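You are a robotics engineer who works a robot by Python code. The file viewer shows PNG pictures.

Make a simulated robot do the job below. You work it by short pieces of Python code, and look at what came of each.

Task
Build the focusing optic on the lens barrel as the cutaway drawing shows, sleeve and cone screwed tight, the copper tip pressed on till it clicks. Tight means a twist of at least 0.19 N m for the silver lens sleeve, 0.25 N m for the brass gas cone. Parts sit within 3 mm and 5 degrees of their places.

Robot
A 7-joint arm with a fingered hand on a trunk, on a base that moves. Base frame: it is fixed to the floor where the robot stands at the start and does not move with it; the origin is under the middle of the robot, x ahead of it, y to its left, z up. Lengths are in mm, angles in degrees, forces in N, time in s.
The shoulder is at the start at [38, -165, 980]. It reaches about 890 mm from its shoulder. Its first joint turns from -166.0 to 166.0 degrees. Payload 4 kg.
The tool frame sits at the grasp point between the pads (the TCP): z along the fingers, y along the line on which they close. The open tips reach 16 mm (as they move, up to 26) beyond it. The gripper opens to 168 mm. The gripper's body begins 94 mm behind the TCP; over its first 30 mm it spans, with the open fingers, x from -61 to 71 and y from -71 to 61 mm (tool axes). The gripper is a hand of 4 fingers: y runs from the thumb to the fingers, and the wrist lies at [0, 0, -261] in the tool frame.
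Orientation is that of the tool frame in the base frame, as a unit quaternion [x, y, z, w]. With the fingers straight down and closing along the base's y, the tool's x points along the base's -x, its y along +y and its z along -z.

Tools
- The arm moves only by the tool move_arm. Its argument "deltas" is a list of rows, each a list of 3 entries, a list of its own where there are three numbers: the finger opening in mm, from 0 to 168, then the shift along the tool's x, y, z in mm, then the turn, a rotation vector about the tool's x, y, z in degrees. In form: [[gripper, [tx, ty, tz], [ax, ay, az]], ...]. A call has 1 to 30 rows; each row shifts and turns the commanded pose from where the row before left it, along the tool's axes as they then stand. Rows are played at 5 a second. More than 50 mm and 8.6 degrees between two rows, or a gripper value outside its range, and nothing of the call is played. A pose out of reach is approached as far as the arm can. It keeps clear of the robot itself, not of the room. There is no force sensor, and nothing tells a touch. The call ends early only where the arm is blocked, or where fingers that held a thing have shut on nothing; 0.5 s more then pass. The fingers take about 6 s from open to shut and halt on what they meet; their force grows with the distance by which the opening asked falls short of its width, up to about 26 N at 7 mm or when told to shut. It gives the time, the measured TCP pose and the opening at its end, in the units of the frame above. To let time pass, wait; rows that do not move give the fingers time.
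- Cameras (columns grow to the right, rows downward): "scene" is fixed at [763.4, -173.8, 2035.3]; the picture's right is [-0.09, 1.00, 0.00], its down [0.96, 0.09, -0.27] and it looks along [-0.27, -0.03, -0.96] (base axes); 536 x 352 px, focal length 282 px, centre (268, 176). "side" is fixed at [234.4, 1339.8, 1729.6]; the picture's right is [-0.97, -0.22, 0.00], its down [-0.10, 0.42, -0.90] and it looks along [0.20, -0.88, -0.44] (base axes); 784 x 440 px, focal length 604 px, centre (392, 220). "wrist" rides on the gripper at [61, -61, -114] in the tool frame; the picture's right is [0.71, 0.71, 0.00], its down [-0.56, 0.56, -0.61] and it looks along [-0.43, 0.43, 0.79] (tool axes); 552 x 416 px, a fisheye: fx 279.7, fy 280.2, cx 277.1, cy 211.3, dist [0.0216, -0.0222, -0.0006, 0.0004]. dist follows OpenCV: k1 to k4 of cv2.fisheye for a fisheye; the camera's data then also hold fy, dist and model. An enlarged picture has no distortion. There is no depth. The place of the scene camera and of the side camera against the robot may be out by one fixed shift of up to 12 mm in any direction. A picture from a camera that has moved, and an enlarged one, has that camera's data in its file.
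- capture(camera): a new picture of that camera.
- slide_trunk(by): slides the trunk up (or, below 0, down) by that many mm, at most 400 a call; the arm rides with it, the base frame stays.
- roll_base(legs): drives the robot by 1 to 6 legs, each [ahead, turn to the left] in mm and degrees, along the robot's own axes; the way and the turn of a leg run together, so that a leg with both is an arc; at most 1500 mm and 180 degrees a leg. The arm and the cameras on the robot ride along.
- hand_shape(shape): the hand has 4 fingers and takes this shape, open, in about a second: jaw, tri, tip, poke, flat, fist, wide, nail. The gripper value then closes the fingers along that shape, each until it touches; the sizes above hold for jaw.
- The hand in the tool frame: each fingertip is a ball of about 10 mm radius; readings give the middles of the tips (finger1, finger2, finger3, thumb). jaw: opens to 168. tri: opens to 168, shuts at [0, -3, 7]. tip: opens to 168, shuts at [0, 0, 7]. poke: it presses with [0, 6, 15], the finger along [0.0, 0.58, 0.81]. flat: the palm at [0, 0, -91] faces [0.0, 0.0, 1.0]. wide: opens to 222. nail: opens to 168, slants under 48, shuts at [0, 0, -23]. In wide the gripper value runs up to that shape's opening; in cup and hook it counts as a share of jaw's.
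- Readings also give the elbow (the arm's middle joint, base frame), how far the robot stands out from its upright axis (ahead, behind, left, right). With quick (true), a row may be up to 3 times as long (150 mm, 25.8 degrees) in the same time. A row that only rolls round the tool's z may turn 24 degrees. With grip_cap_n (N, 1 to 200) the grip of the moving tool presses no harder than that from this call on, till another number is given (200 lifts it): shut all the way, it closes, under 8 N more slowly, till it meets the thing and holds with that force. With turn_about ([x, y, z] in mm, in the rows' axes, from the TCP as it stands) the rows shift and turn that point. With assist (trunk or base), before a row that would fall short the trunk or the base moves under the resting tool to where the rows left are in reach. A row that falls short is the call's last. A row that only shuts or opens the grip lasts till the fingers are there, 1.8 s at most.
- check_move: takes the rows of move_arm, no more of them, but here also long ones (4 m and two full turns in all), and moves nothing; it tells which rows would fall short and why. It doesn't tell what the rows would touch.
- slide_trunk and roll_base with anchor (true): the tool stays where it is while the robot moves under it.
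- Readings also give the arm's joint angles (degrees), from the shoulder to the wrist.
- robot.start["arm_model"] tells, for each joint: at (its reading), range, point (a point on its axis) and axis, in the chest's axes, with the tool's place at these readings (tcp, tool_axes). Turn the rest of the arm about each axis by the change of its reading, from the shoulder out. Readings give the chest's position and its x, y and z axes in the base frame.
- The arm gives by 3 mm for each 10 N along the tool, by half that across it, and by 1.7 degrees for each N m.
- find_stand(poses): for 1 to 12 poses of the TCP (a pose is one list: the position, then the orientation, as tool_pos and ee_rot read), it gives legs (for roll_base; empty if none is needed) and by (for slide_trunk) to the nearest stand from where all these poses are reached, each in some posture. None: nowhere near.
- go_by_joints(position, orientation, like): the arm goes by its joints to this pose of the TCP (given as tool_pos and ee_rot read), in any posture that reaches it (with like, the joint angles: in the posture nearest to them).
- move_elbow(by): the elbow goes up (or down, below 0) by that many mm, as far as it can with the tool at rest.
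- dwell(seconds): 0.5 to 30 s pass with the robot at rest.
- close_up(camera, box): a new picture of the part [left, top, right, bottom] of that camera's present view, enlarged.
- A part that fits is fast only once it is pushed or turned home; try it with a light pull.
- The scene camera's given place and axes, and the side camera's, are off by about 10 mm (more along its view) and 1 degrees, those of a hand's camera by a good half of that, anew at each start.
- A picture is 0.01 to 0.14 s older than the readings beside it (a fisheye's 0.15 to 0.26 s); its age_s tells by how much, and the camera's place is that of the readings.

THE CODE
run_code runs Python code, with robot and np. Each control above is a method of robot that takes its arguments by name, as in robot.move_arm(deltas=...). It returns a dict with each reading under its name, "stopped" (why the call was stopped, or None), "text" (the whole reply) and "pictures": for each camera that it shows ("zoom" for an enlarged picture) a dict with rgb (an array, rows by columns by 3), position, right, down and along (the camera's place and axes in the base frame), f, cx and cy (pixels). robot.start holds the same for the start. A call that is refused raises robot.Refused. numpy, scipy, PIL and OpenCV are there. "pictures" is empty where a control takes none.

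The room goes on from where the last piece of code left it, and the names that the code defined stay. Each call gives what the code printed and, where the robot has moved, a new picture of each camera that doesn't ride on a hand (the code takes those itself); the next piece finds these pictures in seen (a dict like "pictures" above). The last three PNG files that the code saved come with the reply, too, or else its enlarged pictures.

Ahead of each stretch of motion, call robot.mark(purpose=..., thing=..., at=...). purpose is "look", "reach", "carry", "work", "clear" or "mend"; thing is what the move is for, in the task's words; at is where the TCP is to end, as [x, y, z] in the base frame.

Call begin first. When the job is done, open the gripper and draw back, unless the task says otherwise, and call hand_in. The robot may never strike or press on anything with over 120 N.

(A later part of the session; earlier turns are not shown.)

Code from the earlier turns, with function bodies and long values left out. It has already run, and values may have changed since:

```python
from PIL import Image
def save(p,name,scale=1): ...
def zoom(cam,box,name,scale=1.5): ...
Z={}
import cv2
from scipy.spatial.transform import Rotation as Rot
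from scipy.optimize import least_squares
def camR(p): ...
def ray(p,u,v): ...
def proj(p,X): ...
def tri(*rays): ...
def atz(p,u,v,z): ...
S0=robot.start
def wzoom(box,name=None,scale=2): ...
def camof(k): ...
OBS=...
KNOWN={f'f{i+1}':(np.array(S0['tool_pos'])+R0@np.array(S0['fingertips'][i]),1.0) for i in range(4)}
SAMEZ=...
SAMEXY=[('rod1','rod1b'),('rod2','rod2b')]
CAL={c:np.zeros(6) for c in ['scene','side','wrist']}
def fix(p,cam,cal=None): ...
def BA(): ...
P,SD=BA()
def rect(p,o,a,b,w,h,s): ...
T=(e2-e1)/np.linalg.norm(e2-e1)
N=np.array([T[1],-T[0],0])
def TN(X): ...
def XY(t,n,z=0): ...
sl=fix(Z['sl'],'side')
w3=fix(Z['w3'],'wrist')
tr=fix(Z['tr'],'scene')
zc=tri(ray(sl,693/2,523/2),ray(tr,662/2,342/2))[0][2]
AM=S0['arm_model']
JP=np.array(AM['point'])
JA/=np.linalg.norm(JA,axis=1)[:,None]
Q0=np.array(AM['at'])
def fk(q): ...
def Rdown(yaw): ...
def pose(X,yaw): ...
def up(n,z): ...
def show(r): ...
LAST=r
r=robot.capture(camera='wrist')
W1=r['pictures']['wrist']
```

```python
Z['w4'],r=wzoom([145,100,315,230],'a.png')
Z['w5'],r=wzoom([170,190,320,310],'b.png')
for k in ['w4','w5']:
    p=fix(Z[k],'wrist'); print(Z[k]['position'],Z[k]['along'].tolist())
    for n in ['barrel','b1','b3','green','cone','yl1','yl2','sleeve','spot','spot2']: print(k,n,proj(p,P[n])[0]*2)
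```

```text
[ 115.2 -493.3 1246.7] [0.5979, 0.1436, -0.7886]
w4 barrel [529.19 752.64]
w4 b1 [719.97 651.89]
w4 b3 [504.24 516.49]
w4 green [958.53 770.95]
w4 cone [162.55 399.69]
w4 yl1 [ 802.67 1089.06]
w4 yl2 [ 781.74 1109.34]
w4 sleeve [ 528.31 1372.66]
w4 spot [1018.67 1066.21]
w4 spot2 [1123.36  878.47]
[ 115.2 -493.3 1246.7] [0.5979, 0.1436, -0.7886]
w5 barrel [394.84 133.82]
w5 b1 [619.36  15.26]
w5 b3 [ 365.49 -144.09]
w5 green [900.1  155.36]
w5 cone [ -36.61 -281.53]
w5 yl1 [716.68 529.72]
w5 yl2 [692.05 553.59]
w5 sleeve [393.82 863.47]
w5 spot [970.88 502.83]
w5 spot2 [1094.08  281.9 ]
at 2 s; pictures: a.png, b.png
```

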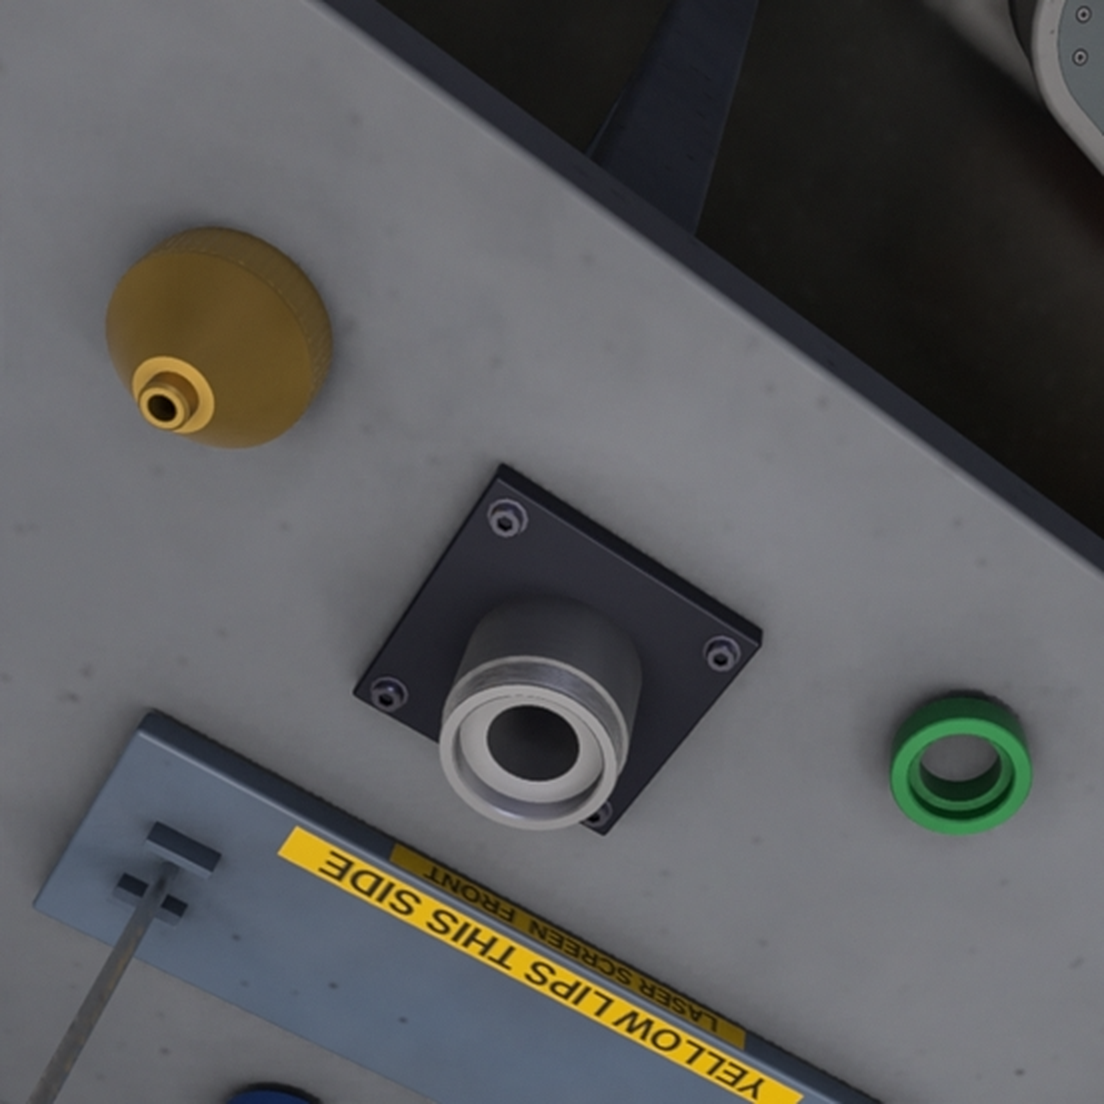

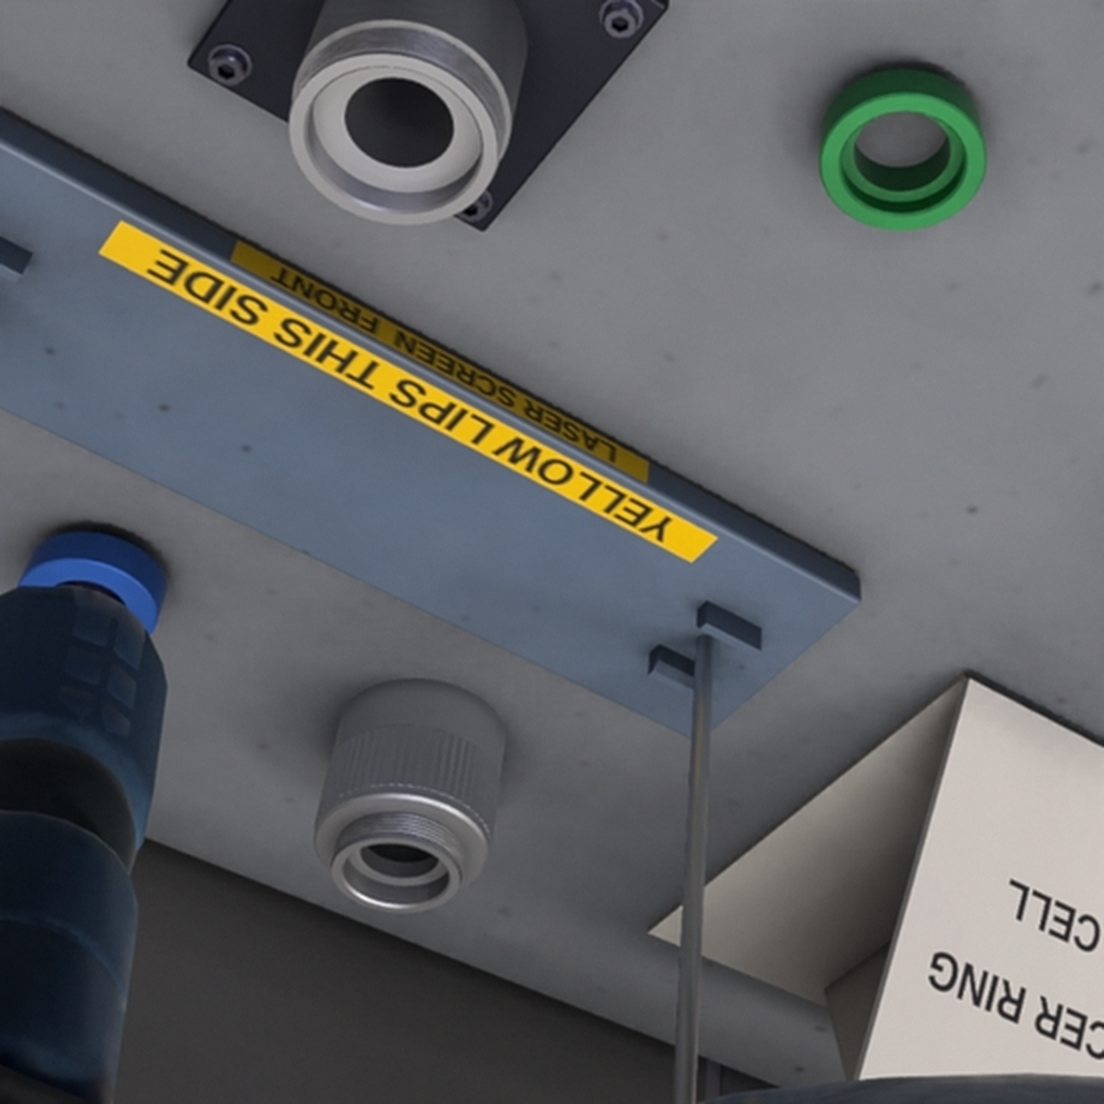

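```python
OBS+=[('barrel','w4',529,756,2),('b1','w4',721,657,2),('b3','w4',505,523,2),('green','w4',961,775,2),('cone','w4',162,406,2),('spot','w4',1020,1072,2),
('yl1','w5',718,538,2),('yl2','w5',693,562,2),('sleeve','w5',396,872,2),('spot2','w5',1095,289,3),('b4','w4',386,697,2),('b4','t1',274,493,2)]
OBS=[o for o in OBS if not (o[0]=='red' and o[1]=='s3')]+[('red','s3',590,393,12)]
SAMEZ.append(('b1','b4'))
VN={}
def vid(p): return tuple(np.round(p['position'],1))
def fixv(p,cam,cal=None,vn=None):
    q=fix(p,cam,cal)
    n=(VN if vn is None else vn).get(vid(p)) if cam=='wrist' else None
    if n is not None:
        q['position']=q['position']+n[:3]; q['right'],q['down'],q['along']=(Rot.from_rotvec(np.radians(n[3:])).as_matrix()@camR(q)).T
    return q
DZ=[]
def BA():
    names=sorted({o[0] for o in OBS}); idx={n:i for i,n in enumerate(names)}
    views=sorted({vid(Z[o[1]]) for o in OBS if o[1][0]=='w'}); nv=len(views)
    X0=[]
    for n in names:
        rs=[ray(fix(Z[o[1]],camof(o[1])),o[2]/2,o[3]/2) for o in OBS if o[0]==n]
        X0.append(P[n] if n in P else KNOWN[n][0] if n in KNOWN else tri(*rs)[0])
    cams=['scene','side','wrist']; o0=18+6*nv
    keys=sorted({o[1] for o in OBS}); G={k:[o for o in OBS if o[1]==k] for k in keys}
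    GI={k:(np.array([idx[o[0]] for o in g]),np.array([o[2:4] for o in g],float),np.array([o[4] for o in g],float)[:,None]) for k,g in G.items()}
    def res(x,detail=False):
        cal={c:x[6*i:6*i+6] for i,c in enumerate(cams)}; X=x[o0:].reshape(-1,3)
        vn={v:x[18+6*i:24+6*i] for i,v in enumerate(views)}
        r=[]
        for k in keys:
            ii,uv,s=GI[k]; e=proj(fixv(Z[k],camof(k),cal,vn),X[ii])*2-uv; r+=list((e/s).ravel())
            if detail:
                for o,ee in zip(G[k],e):
                    if np.abs(ee/o[4]).max()>1.5: print('  ',o[0],k,ee)
        for n,(Y,s) in KNOWN.items():
            if n in idx: r+=list((X[idx[n]]-Y)/s)
        for a,b in SAMEZ: r.append((X[idx[a],2]-X[idx[b],2])/0.3)
        for a,b,d in DZ: r.append((X[idx[a],2]-X[idx[b],2]-d)/0.5)
        for a,b in SAMEXY: r+=list((X[idx[a],:2]-X[idx[b],:2])/0.3)
        for c,st,sr in zip(cams,[10,10,3.5],[0.7,0.7,0.4]): r+=list(cal[c][:3]/st)+list(cal[c][3:]/sr)
        for v in views: r+=list(vn[v][:3]/0.4)+list(vn[v][3:]/0.1)
        return np.array(r)
    s=least_squares(res,np.r_[np.concatenate([CAL[c] for c in cams]),np.zeros(6*nv),np.ravel(X0)],loss='soft_l1',max_nfev=25)
    res(s.x,True)
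    for i,c in enumerate(cams): CAL[c]=s.x[6*i:6*i+6]
    for i,v in enumerate(views): VN[v]=s.x[18+6*i:24+6*i]
    sd=np.sqrt(np.diag(np.linalg.inv(s.jac.T@s.jac)))
    print(s.cost,CAL,sd[12:18])
    return {n:s.x[o0:].reshape(-1,3)[i] for n,i in idx.items()},{n:sd[o0:].reshape(-1,3)[i] for n,i in idx.items()}
P,SD=BA()
for n in ['barrel','black','green','blue','sleeve','red','cone','tip','spot','knob']: print(n,P[n],SD[n])

from scipy.interpolate import PchipInterpolator, CubicSpline
from scipy.spatial.transform import Slerp
CMD={'p':np.array(LAST['tool_pos']),'R':Rot.from_quat(LAST['ee_rot']),'g':168.}
def rows_from(poses):
    p,R=CMD['p'].copy(),CMD['R'];rows=[]
    for (p2,R2,g) in poses:
        rows.append([float(g),R.inv().apply(p2-p).tolist(),np.degrees((R.inv()*R2).as_rotvec()).tolist()]);p,R=p2,R2
    return rows
def plan(wps,R=None,g=None,step=42,blend=60,nmin=2,rspan=(0,1),gspan=(0,1),rstep=8):
    pts=[CMD['p']]+[np.array(w,float) for w in wps]; d=[pts[0]]
    for i in range(1,len(pts)-1):
        a,b,c=pts[i-1],pts[i],pts[i+1]; la,lc=np.linalg.norm(a-b),np.linalg.norm(c-b)
        A=b+(a-b)/la*min(blend,la*.5); C=b+(c-b)/lc*min(blend,lc*.5)
        d+=[(1-t)**2*A+2*t*(1-t)*b+t*t*C for t in np.linspace(0,1,15)]
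    d=np.array(d+[pts[-1]]); s=np.r_[0,np.cumsum(np.linalg.norm(np.diff(d,axis=0),axis=1)+1e-9)]
    R=CMD['R'] if R is None else R; g=CMD['g'] if g is None else g
    rv=(CMD['R'].inv()*R).as_rotvec(); ang=np.degrees(np.linalg.norm(rv))
    n=nmin
    while True:
        w=np.minimum(1,np.minimum(np.arange(1,n+1)/2.5,np.arange(n,0,-1)/3.2)); w/=w.sum()
        if w.max()*s[-1]<=step and w.max()*ang/(rspan[1]-rspan[0])<=rstep: break
        n+=1
    out=[]
    for u in np.cumsum(w):
        p=np.array([np.interp(u*s[-1],s,d[:,j]) for j in range(3)])
        ur=np.clip((u-rspan[0])/(rspan[1]-rspan[0]),0,1); ug=np.clip((u-gspan[0])/(gspan[1]-gspan[0]),0,1)
        out.append((p,CMD['R']*Rot.from_rotvec(rv*ur),CMD['g']+(g-CMD['g'])*ug))
    return out
LOG=[]
def run(poses,quiet=False,**kw):
    global LAST
    for i in range(0,len(poses),30):
        ch=poses[i:i+30]
        r=robot.move_arm(deltas=rows_from(ch),**kw); LAST=r
        CMD['p'],CMD['R'],CMD['g']=ch[-1][0].copy(),ch[-1][1],ch[-1][2]
        LOG.append((dict(CMD),{k:v for k,v in r.items() if k!='pictures'}))
        if r['stopped']: print(r['text']); raise RuntimeError('stopped')
    if not quiet: show(r)
    print(' err p',np.array(r['tool_pos'])-CMD['p'],'rot',np.degrees((Rot.from_quat(r['ee_rot'])*CMD['R'].inv()).as_rotvec()))
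    return r
def check(poses): print(len(poses),robot.check_move(deltas=rows_from(poses)[:30])['text'])
print(TN(CMD['p']))
pl=plan([XY(-200,520,1110),XY(200,580,1080),up('black',1000),up('black',885)],R=Rdown(-33.4),g=66,blend=110,gspan=(0,0.9))
check(pl); print([TN(p[0]).round().tolist() for p in pl])
```

```text
12.482375127646167 {'scene': array([-1.75,  2.47,  0.64, -0.95,  0.05,  0.82]), 'side': array([-0.11,  6.59,  5.13,  0.12, -0.13, -0.58]), 'wrist': array([ 5.07,  2.43,  3.77, -0.  ,  0.12, -0.12])} [1.46 1.87 1.34 0.18 0.2  0.21]
barrel [ 385.62 -519.86  874.29] [1.62 1.77 1.99]
black [632.83 123.07 837.07] [2.87 3.11 2.37]
green [ 389.83 -393.14  834.73] [1.52 1.63 2.03]
blue [ 616.01 -598.77  835.12] [2.5  2.54 2.48]
sleeve [ 675.42 -487.61  875.65] [2.54 2.42 2.18]
red [973.19  67.03 836.36] [4.05 3.87 3.41]
cone [ 305.16 -616.01  873.91] [1.65 1.97 2.09]
tip [ 220.04 -785.74  843.7 ] [2.15 3.06 2.58]
spot [ 524.54 -331.56  818.6 ] [2.01 1.94 2.19]
knob [585.24 113.27 836.18] [2.7  2.98 2.31]
[-354.6  370.6 1133.7]
24 every row is in reach
fingertips at the last pose, as now bent (base frame): [[557.0, 174.0, 877.0], [686.0, 200.0, 877.0], [712.0, 71.0, 877.0], [583.0, 45.0, 877.0]]
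[[-343.0, 382.0, 1132.0], [-320.0, 404.0, 1128.0], [-290.0, 433.0, 1124.0], [-261.0, 460.0, 1119.0], [-228.0, 485.0, 1115.0], [-193.0, 505.0, 1111.0], [-156.0, 520.0, 1107.0], [-117.0, 532.0, 1104.0], [-77.0, 538.0, 1101.0], [-37.0, 544.0, 1098.0], [4.0, 550.0, 1095.0], [44.0, 557.0, 1092.0], [84.0, 563.0, 1089.0], [124.0, 568.0, 1085.0], [164.0, 570.0, 1078.0], [204.0, 569.0, 1069.0], [243.0, 565.0, 1057.0], [280.0, 556.0, 1042.0], [314.0, 546.0, 1022.0], [344.0, 537.0, 996.0], [363.0, 532.0, 961.0], [366.0, 531.0, 923.0], [366.0, 531.0, 898.0], [366.0, 531.0, 885.0]]
at 2 s; pictures: scene, side
```

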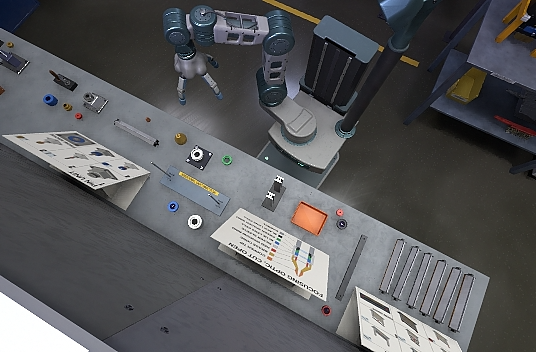

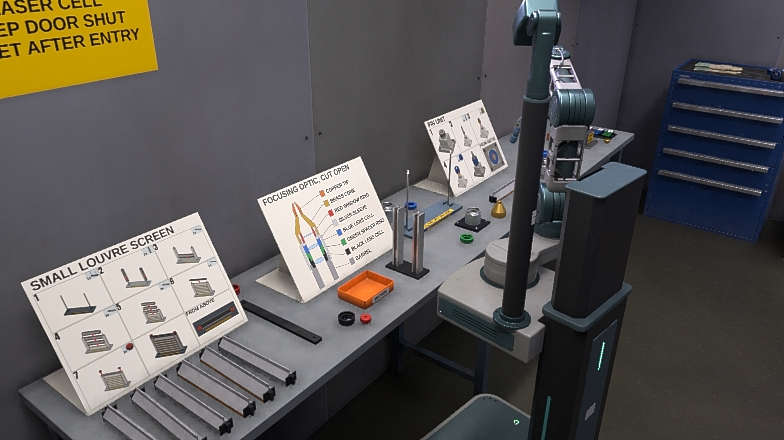

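```python
robot.mark(purpose='reach',thing='black lens cell',at=[633,123,840])
r=run(pl)
print(r['pictures'].keys())
def wz(X,half=60,name=None,scale=2):
    w=robot.capture(camera='wrist')['pictures']['wrist']
    u,v=proj(fix(w,'wrist'),X)[0]
    p,_=wzoom([int(max(0,u-half)),int(max(0,v-half)),int(min(552,u+half)),int(min(416,v+half))],name,scale)
    return p,w
Z['w6'],w=wz((P['black']+P['knob'])/2,75,'a.png'); save(w,'b.png',2)
for n in ['black','knob']: print(n,proj(fix(Z['w6'],'wrist'),P[n])*2)
```

```text
stopped None t 7.1 pos [634.2, 122.9, 883.7] rot [0.288, 0.958, 0.001, -0.002] w 65.5
 q [8.4, -89.5, 27.5, 96.8, -0.5, 55.7, -6.4] tips [[43.2, -0.1, 6.8], [-0.8, 41.6, 7.4], [-42.4, 0.2, 7.1], [-0.3, -42.1, 5.9]] base [190.3, -53.5, -31.6] chest [191.9, -54.5, 1059.3]
 err p [ 1.37 -0.17 -1.3 ] rot [ 0.18  0.19 -0.06]
dict_keys([])
black [[566.64 863.75]]
knob [[557.79 326.92]]
at 7 s; pictures: scene, side, a.png, b.png
```

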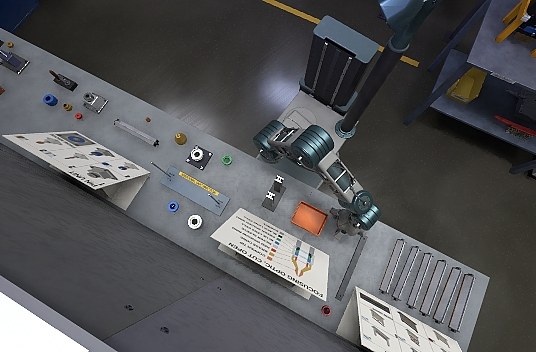

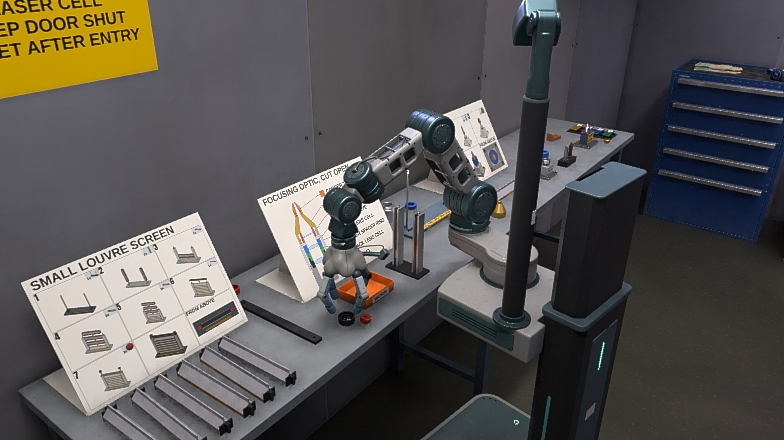

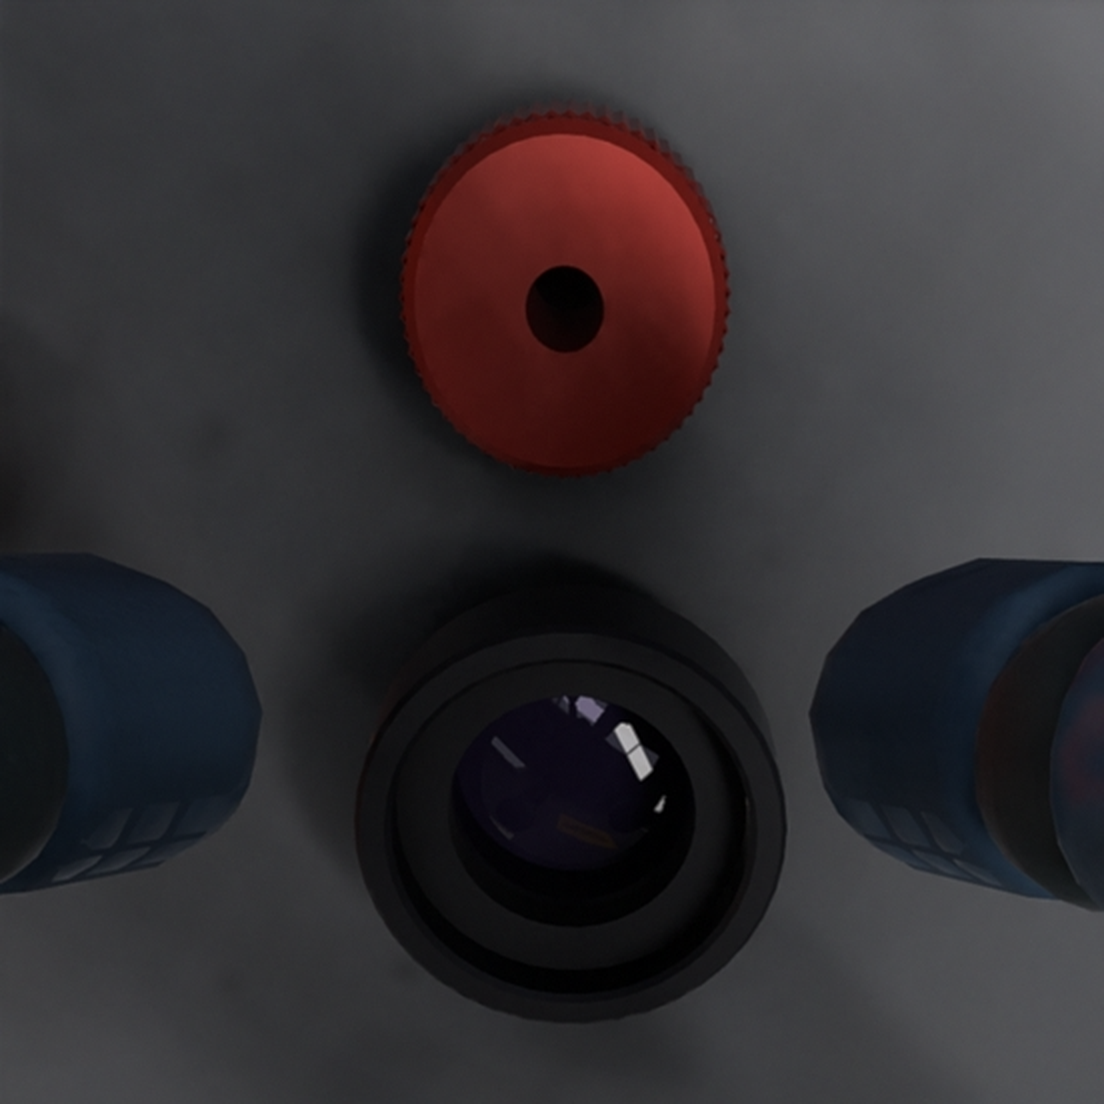

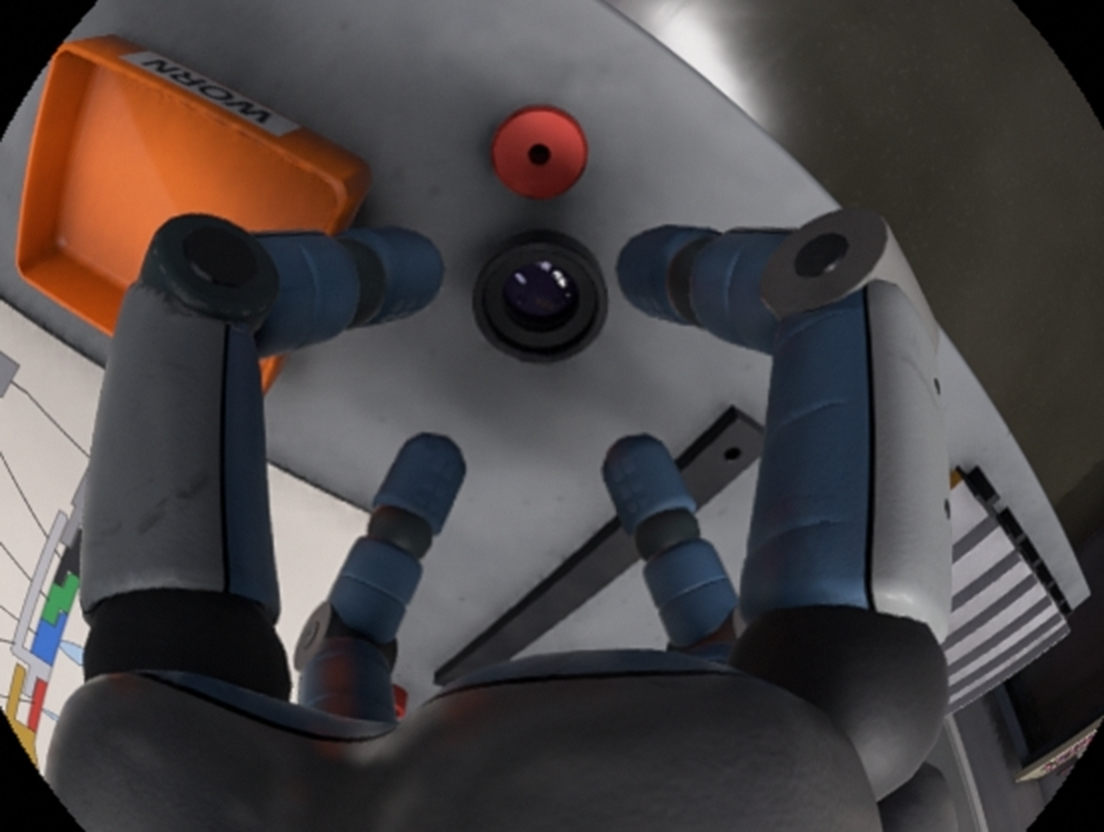

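```python
from scipy.ndimage import map_coordinates, gaussian_filter
def basis(ax):
    ax=np.array(ax,float);ax/=np.linalg.norm(ax);a=np.cross([0,1,0],ax);a/=np.linalg.norm(a);return a,np.cross(ax,a),ax
def circ(p,C,r,dz,angs,ax=(0,0,1)):
    a,b,ax=basis(ax); v=p['position']-C; a0=np.arctan2(v@b,v@a); t=a0+np.radians(angs)   # 0 = toward camera
    return C+ax*dz+r*(np.outer(np.cos(t),a)+np.outer(np.sin(t),b))
def arcs(spec,st=3): return np.concatenate([np.arange(a,b+.01,st) for a,b in spec])
ALL=[(-180,177)];NEAR=[(-70,70)];FAR=[(110,250)]
def edges(p,C,r,dz,spec,win,ax=(0,0,1),pol=0,chan=None):
    im=p.setdefault('_g',gaussian_filter(np.sqrt(p['rgb'].astype(float)+4),(0.8,0.8,0)))
    an=arcs(spec); q=proj(p,circ(p,C,r,dz,an,ax)); t=proj(p,circ(p,C,r,dz,an+.5,ax))-q; t/=np.linalg.norm(t,axis=1)[:,None]
    n=np.c_[t[:,1],-t[:,0]]; o=proj(p,circ(p,C,r+1,dz,an,ax))-q; n*=np.sign((n*o).sum(1))[:,None]
    s=np.arange(-win,win+.01,.25); out=[]
    for qi,ni,ai in zip(q,n,an):
        xy=qi+s[:,None]*ni
        if xy.min()<1 or xy[:,0].max()>im.shape[1]-1 or xy[:,1].max()>im.shape[0]-1: continue
        pr=np.array([map_coordinates(im[...,c],[xy[:,1]-.5,xy[:,0]-.5],order=1) for c in range(3)])
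        g=np.gradient(gaussian_filter(pr,(0,2),mode='nearest'),axis=1)
        if chan is not None: m=np.array(chan)@g*(pol or 1)
        else: m=np.linalg.norm(g,axis=0) if pol==0 else pol*g.sum(0)
        i=np.argmax(m)
        if 0<i<len(s)-1 and m[i]>0.02: out.append((xy[i,0],xy[i,1],ai))
    return np.array(out).reshape(-1,3)
def cres(p,C,r,dz,E,ax=(0,0,1)):
    ax=np.array(ax,float)/np.linalg.norm(ax)
    d=np.c_[(E[:,0]-p['cx'])/p['f'],(E[:,1]-p['cy'])/p['f'],np.ones(len(E))]@camR(p).T
    c=C+ax*dz; X=p['position']+d*(((c-p['position'])@ax)/(d@ax))[:,None]
    return np.linalg.norm(X-c,axis=1)-r
def fitc(p,C,model,wins=(10,5,3,3),fixz=False,tilt=False,name=None,ax=(0,0,1),gamma=0.6,extra=(),verbose=True):
    C=np.array(C,float); ax=np.array(ax,float)
    for w in wins:
        Es=[edges(p,C,m[0],m[1],m[2],w,ax,*(m[3:])) for m in model]
        def un(x): return (np.r_[x[:2],C[2] if fixz else x[2]], np.r_[x[3:5],1] if tilt else ax)
        def f(x):
            c,a=un(x); return np.concatenate([cres(p,c,m[0],m[1],E,a) for m,E in zip(model,Es) if len(E)]+[(x-x0)*1e-4])
        x0=np.r_[C,ax[:2]/ax[2]]
        s=least_squares(f,x0,loss='cauchy',f_scale=0.1*max(1,w/4)); C,ax=un(s.x)
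    if verbose and len(wins):
        print('fit',C,'tilt',np.degrees(ax[:2]),[(len(E),round(float(np.median(cres(p,C,m[0],m[1],E,ax))),2),round(float(np.median(np.abs(cres(p,C,m[0],m[1],E,ax)))),2)) for m,E in zip(model,Es) if len(E)])
    if name: overlay(p,[(C,ax,model)]+list(extra),name,gamma)
    return C,ax
def overlay(p,items,name,gamma=0.6,sc=2):
    im=(255*(p['rgb']/255.)**gamma).astype(np.uint8); im=cv2.resize(im,None,fx=sc,fy=sc,interpolation=cv2.INTER_CUBIC)
    for j,(C,ax,model) in enumerate(items):
        for m in model:
            for u,v in proj(p,circ(p,np.array(C),m[0],m[1],arcs(m[2],5),ax))*sc-.5: cv2.circle(im,(int(u*16),int(v*16)),16,[(255,255,0),(255,0,255),(0,255,255)][j%3],-1,cv2.LINE_AA,4)
    Image.fromarray(im).save(name)
p=fix(Z['w6'],'wrist')
C0=atz(p,571/2,835/2,837)
MB=[(21.8,-0.5,[(85,275)],1),(13,-6,ALL,1),(18.25,-6,[(110,250)],-1)]
C,ax=fitc(p,C0,MB,name='a.png',gamma=0.45)
Z['w7'],_=wz(P['barhole2'],40,'b.png')
Z['sh2']=zoom('side',[290,262,420,335],'c.png',2); S2=LAST
```

```text
fit [632.54 123.34 832.85] tilt [0. 0.] [(64, 0.07, 0.07), (114, -0.06, 0.06), (47, 0.0, 0.06)]
at 7 s; pictures: a.png, b.png, c.png
```

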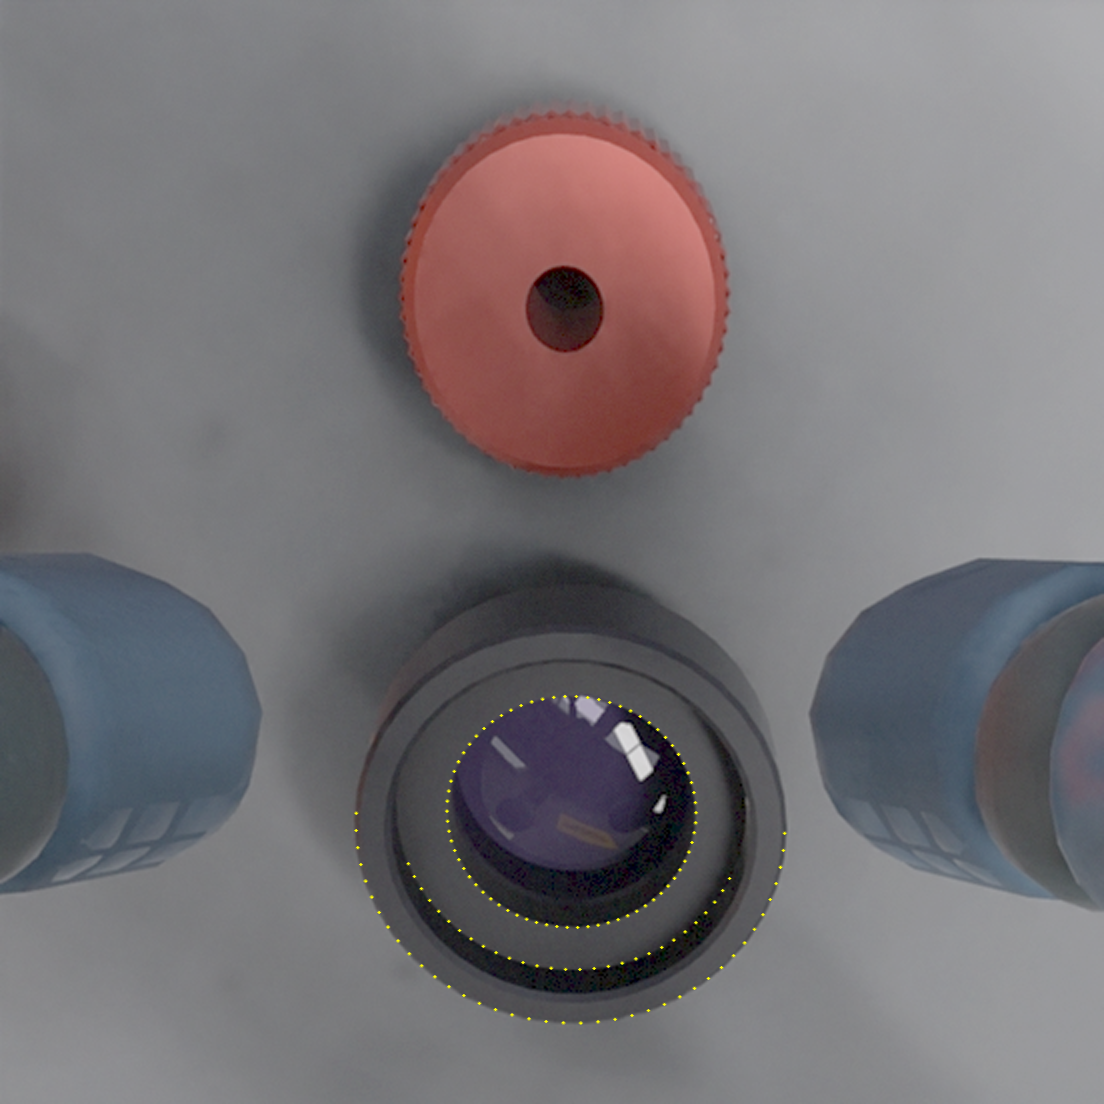

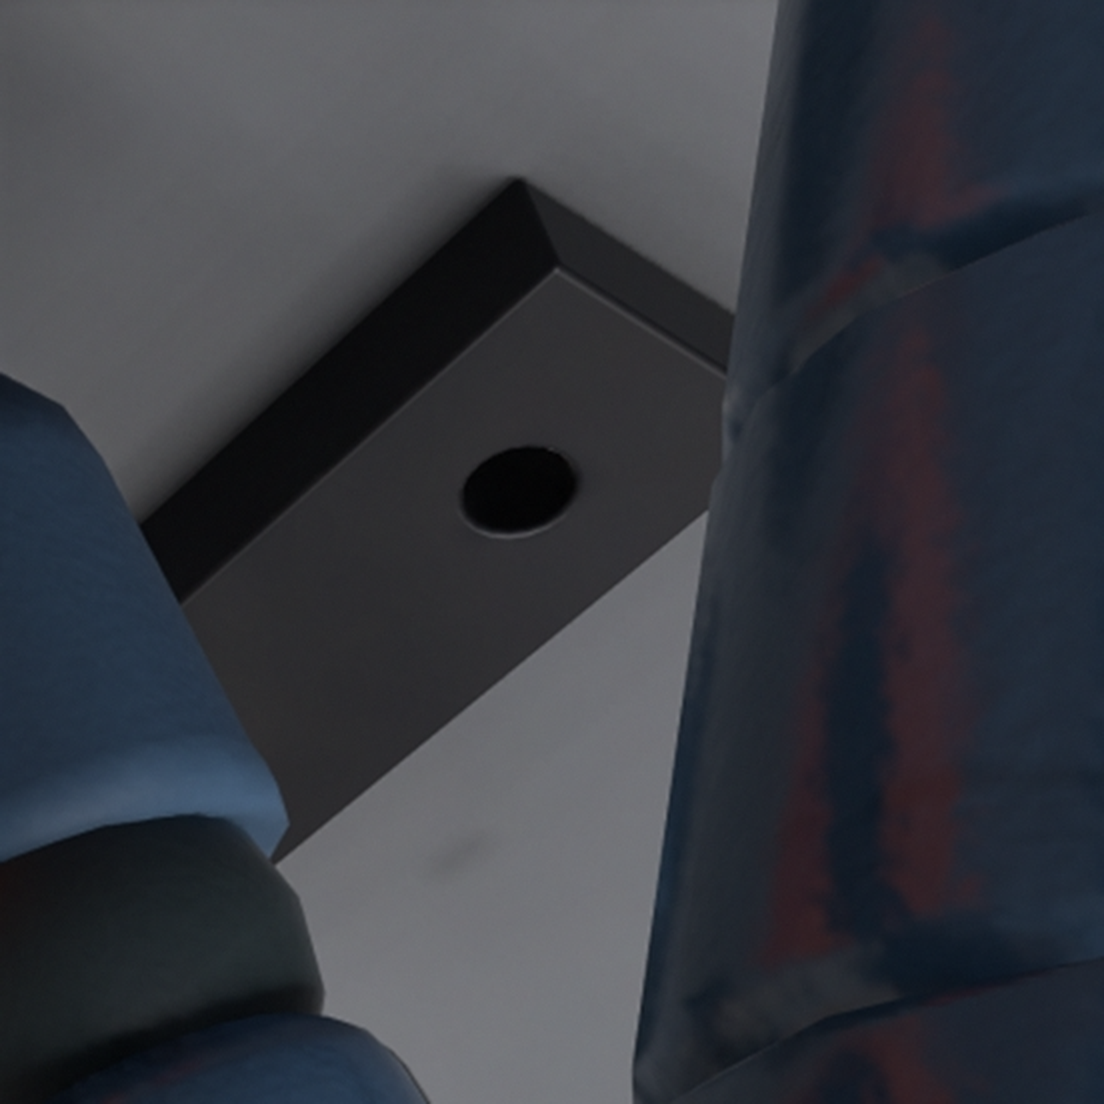

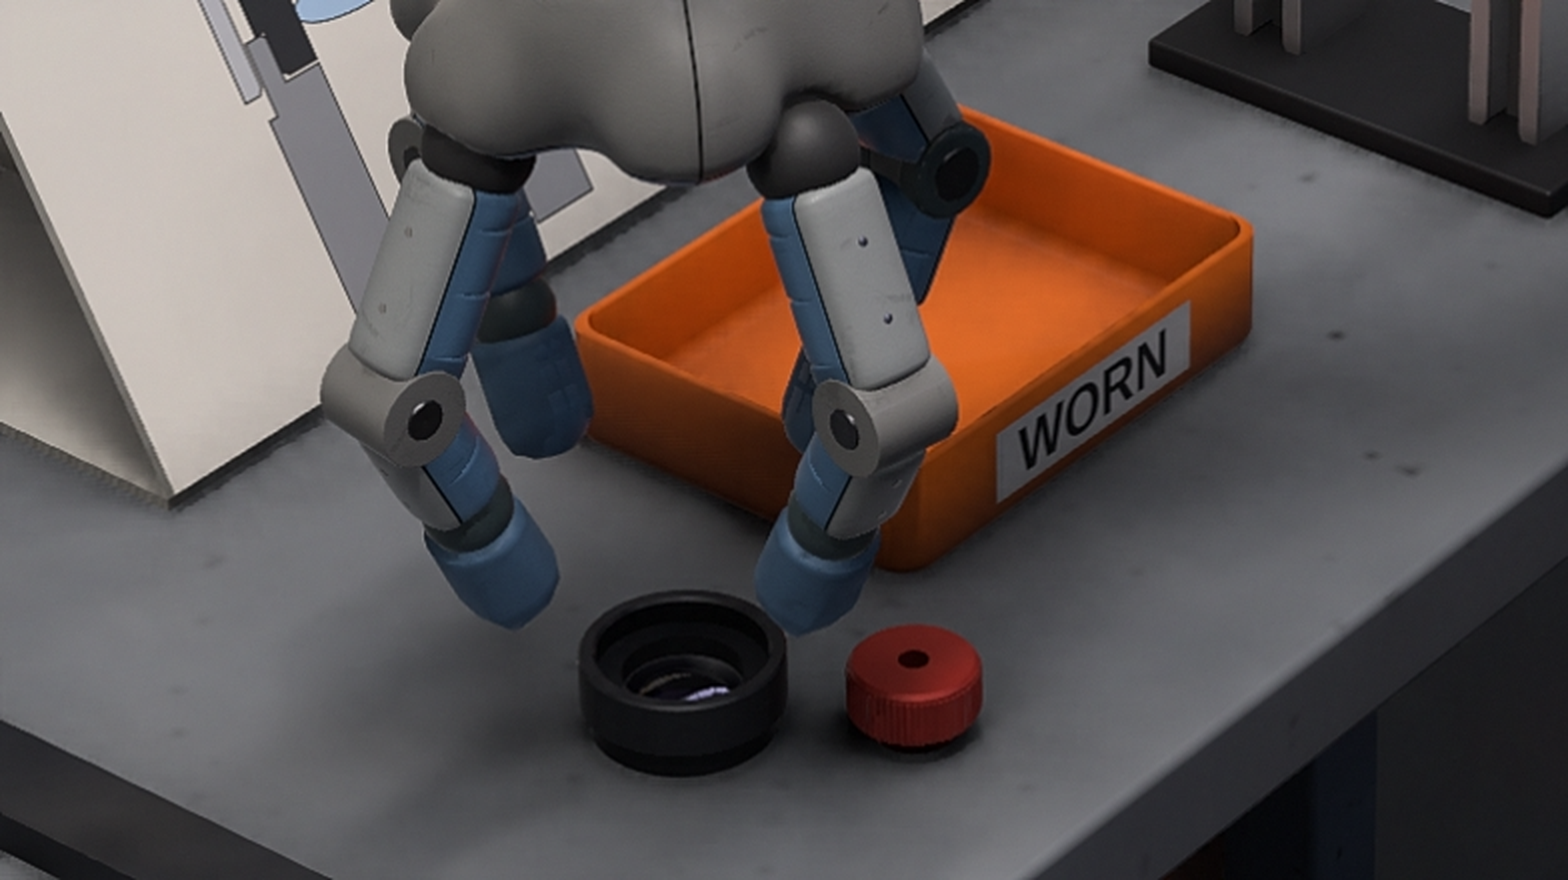

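```python
Z['w8'],_=wzoom([170,95,365,275],None)
p=fix(Z['w8'],'wrist')
Rm=Rot.from_quat(S2['ee_rot']); tp=np.array(S2['tool_pos'])
im=cv2.resize((255*(p['rgb']/255.)**.6).astype(np.uint8),None,fx=2,fy=2,interpolation=cv2.INTER_CUBIC)
def ball(p,X,r,im,sc=2,col=(255,255,0)):
    d=X-p['position'];L=np.linalg.norm(d);a,b,ax=basis(d);t=np.radians(np.arange(0,360,8))
    Y=X-ax*r*r/L+r*np.sqrt(1-r*r/L/L)*(np.outer(np.cos(t),a)+np.outer(np.sin(t),b))
    for u,v in proj(p,Y)*sc: cv2.circle(im,(int(u),int(v)),1,col,-1)
for f in [[42.5,0,7],[0,42.5,7],[-42.5,0,7],[0,-42.5,7]]:
    ball(p,tp+Rm.apply(f),9.5,im); print(proj(p,tp+Rm.apply(f))*2)
Image.fromarray(im).save('a.png')
p=fix(Z['sh2'],'side');im=cv2.resize((255*(p['rgb']/255.)**.6).astype(np.uint8),None,fx=2,fy=2,interpolation=cv2.INTER_CUBIC)
for f in [[42.5,0,7],[0,42.5,7],[-42.5,0,7],[0,-42.5,7]]:
    ball(p,tp+Rm.apply(f),9.5,im); print(proj(p,tp+Rm.apply(f))*2)
Image.fromarray(im).save('b.png')
```

```text
[[899.23 336.45]]
[[831.67 842.31]]
[[298.57 840.55]]
[[207.86 334.11]]
[[803.55 574.23]]
[[509.82 567.76]]
[[543.82 407.79]]
[[827.25 413.88]]
at 7 s; pictures: a.png, b.png
```

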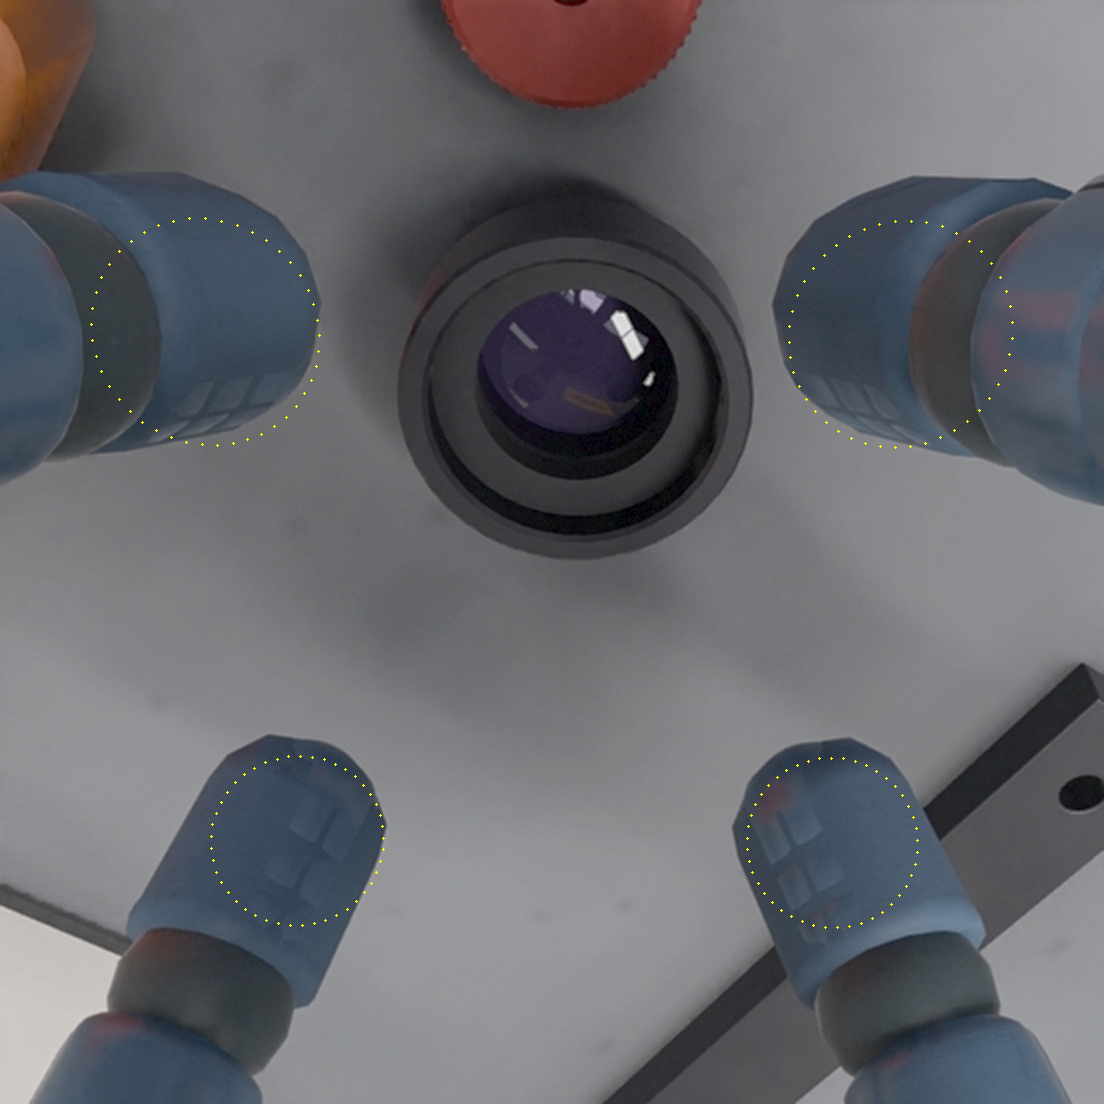

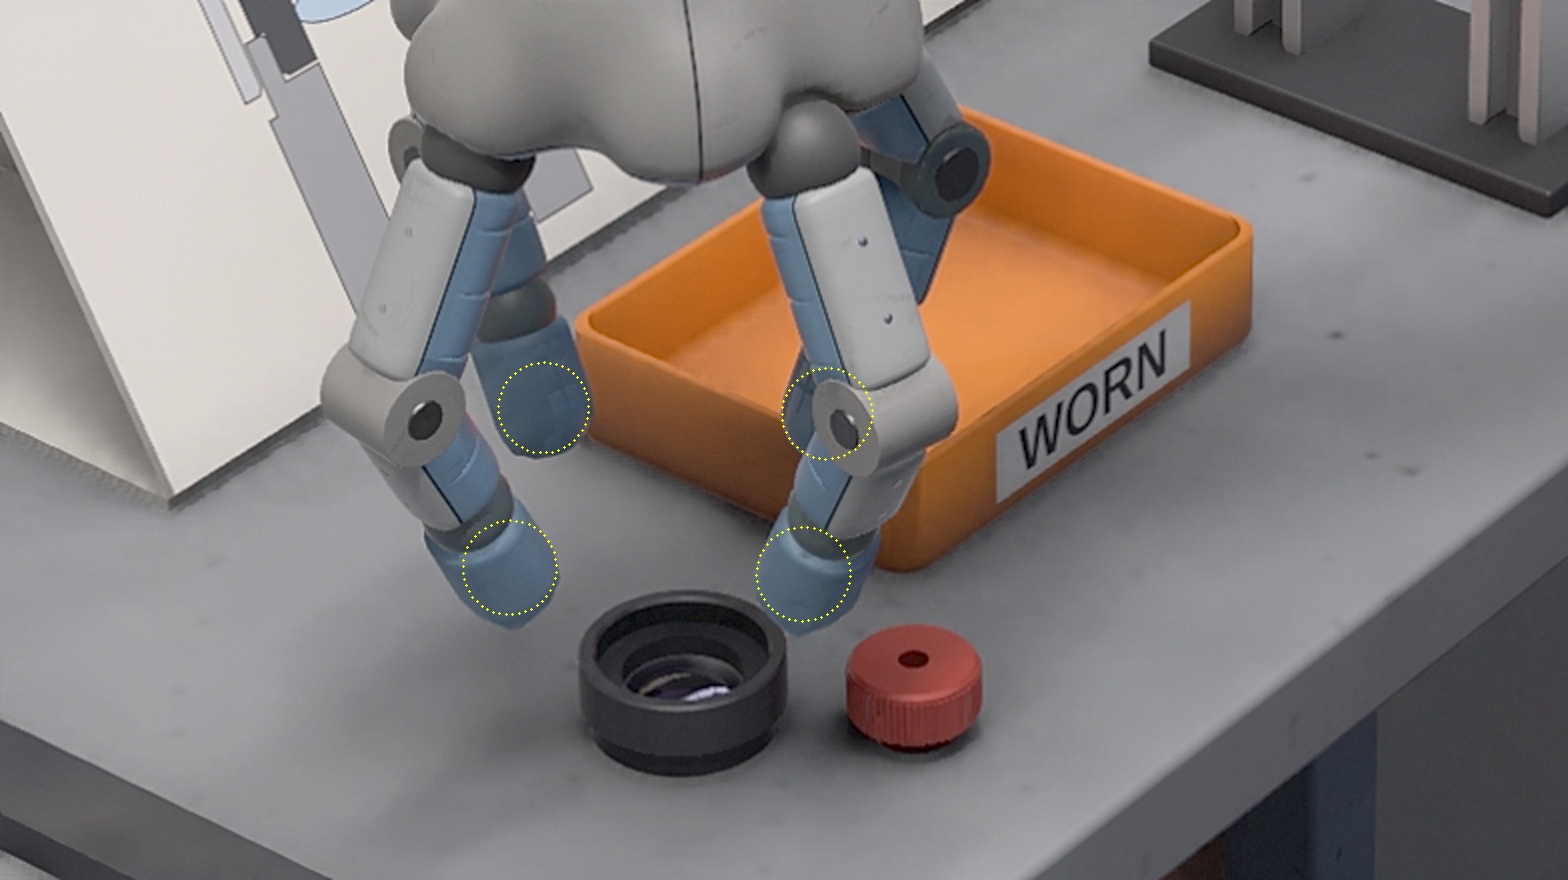

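```python
for i,f in enumerate([[42.5,0,7],[0,42.5,7],[-42.5,0,7],[0,-42.5,7]]): KNOWN[f'g{i+1}']=(tp+Rm.apply(f),0.6)
OBS+=[('g1','w8',890,312,10),('g2','w8',824,830,10),('g3','w8',293,828,10),('g4','w8',200,308,10),('g1','sh2',806,580,6),('g2','sh2',508,574,6),('g3','sh2',542,409,6),
('knob','w6',565,310,2),('barhole2','w7',519,491,3)]
RANGE=[]
def addfit(n,k,C,sig,s=2):
    p=fix(Z[k],camof(k)); u,v=proj(p,C)[0]*2
    global OBS
    OBS=[o for o in OBS if not(o[0]==n and o[1]==k)]+[(n,k,u,v,s)]
    if sig: RANGE.append((n,k,np.linalg.norm(C-p['position']),sig))
addfit('black','w6',C,0.8)
MBAR=[(24,-0.5,[(100,260)],-1),(13,-8,ALL,1)]
Cb,_=fitc(fix(Z['w4'],'wrist'),P['barrel'],MBAR,wins=(4,3,2),name='a.png')
MG=[(21.8,-0.5,[(95,265)],1,[1,-1,0.5]),(21.8,-11.7,[(-70,70)],1,[1,-1.5,0.5]),(16.25,-6,[(130,230)],-1)]
Cg,_=fitc(fix(Z['w2'],'wrist'),P['green'],MG,wins=(4,3,2),name='b.png')
addfit('barrel','w4',Cb,2.5); addfit('green','w2',Cg,3)
def BA():
    names=sorted({o[0] for o in OBS}); idx={n:i for i,n in enumerate(names)}
    views=sorted({vid(Z[o[1]]) for o in OBS if o[1][0]=='w'}); nv=len(views)
    X0=[]
    for n in names:
        rs=[ray(fix(Z[o[1]],camof(o[1])),o[2]/2,o[3]/2) for o in OBS if o[0]==n]
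        X0.append(P[n] if n in P else KNOWN[n][0] if n in KNOWN else tri(*rs)[0])
    cams=['scene','side','wrist']; o0=18+6*nv
    keys=sorted({o[1] for o in OBS}); G={k:[o for o in OBS if o[1]==k] for k in keys}
    GI={k:(np.array([idx[o[0]] for o in g]),np.array([o[2:4] for o in g],float),np.array([o[4] for o in g],float)[:,None]) for k,g in G.items()}
    def res(x,detail=False):
        cal={c:x[6*i:6*i+6] for i,c in enumerate(cams)}; X=x[o0:].reshape(-1,3)
        vn={v:x[18+6*i:24+6*i] for i,v in enumerate(views)}
        r=[];fp={k:fixv(Z[k],camof(k),cal,vn) for k in keys}
        for k in keys:
            ii,uv,s=GI[k]; e=proj(fp[k],X[ii])*2-uv; r+=list((e/s).ravel())
            if detail:
                for o,ee in zip(G[k],e):
                    if np.abs(ee/o[4]).max()>1.5: print('  ',o[0],k,ee)
        for n,k,d,s in RANGE:
            e=np.linalg.norm(X[idx[n]]-fp[k]['position'])-d; r.append(e/s)
            if detail: print('  range',n,k,round(e,2))
        for n,(Y,s) in KNOWN.items():
            if n in idx: r+=list((X[idx[n]]-Y)/s)
        for a,b in SAMEZ: r.append((X[idx[a],2]-X[idx[b],2])/0.3)
        for a,b,d in DZ: r.append((X[idx[a],2]-X[idx[b],2]-d)/0.5)
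        for a,b in SAMEXY: r+=list((X[idx[a],:2]-X[idx[b],:2])/0.3)
        for c,st,sr in zip(cams,[10,10,3.5],[0.7,0.7,0.4]): r+=list(cal[c][:3]/st)+list(cal[c][3:]/sr)
        for v in views: r+=list(vn[v][:3]/0.5)+list(vn[v][3:]/0.12)
        return np.array(r)
    s=least_squares(res,np.r_[np.concatenate([CAL[c] for c in cams]),np.zeros(6*nv),np.ravel(X0)],loss='soft_l1',max_nfev=12)
    res(s.x,True)
    for i,c in enumerate(cams): CAL[c]=s.x[6*i:6*i+6]
    for i,v in enumerate(views): VN[v]=s.x[18+6*i:24+6*i]
    sd=np.sqrt(np.diag(np.linalg.inv(s.jac.T@s.jac)))
    print(s.cost,CAL,sd[12:18]); print(list(VN.values()))
    return {n:s.x[o0:].reshape(-1,3)[i] for n,i in idx.items()},{n:sd[o0:].reshape(-1,3)[i] for n,i in idx.items()}
DZ+=[('black','spot',19.5),('green','spot',17.5),('blue','spot',17.5),('cone','spot',56),('sleeve','spot',58),('tip','spot',26),('red','spot',18)]
P,SD=BA()
for n in ['barrel','black','green','blue','sleeve','red','cone','tip','spot','knob']: print(n,P[n],SD[n])
```

```text
fit [ 384.91 -519.47  878.46] tilt [0. 0.] [(54, 0.01, 0.01), (120, -0.27, 0.27)]
fit [ 387.59 -393.16  839.  ] tilt [0. 0.] [(57, 0.0, 0.0), (47, -0.01, 0.12), (34, 0.0, 0.0)]
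  range black w6 -1.79
  range barrel w4 3.98
  range green w2 5.26
22.8201537582459 {'scene': array([-1.5 ,  3.14,  0.21, -0.91,  0.06,  0.79]), 'side': array([-0.13,  6.36,  4.58,  0.11, -0.13, -0.63]), 'wrist': array([ 4.88,  3.88,  2.83,  0.06,  0.2 , -0.06])} [0.89 1.12 1.05 0.15 0.14 0.15]
[array([-0.07, -0.03, -0.28, -0.04,  0.15, -0.03]), array([-0.03, -0.02, -0.18,  0.03,  0.  ,  0.04]), array([ 0.19,  0.1 ,  0.99,  0.02, -0.03,  0.01])]
barrel [ 385.86 -519.45  875.18] [0.96 1.02 1.17]
black [632.46 123.54 837.06] [0.62 0.63 0.95]
green [ 389.74 -392.38  835.36] [0.83 0.84 1.01]
blue [ 616.   -598.41  835.3 ] [1.1  1.12 1.11]
sleeve [ 675.34 -487.31  875.64] [0.99 0.95 1.09]
red [973.06  67.66 835.88] [0.99 1.07 1.1 ]
cone [ 305.   -616.18  873.95] [1.   1.19 1.05]
tip [ 220.03 -785.81  843.9 ] [1.37 1.93 1.1 ]
spot [ 524.57 -331.14  817.86] [0.94 0.84 1.  ]
knob [584.94 113.93 836.4 ] [0.59 0.63 1.  ]
at 7 s; pictures: a.png, b.png
```

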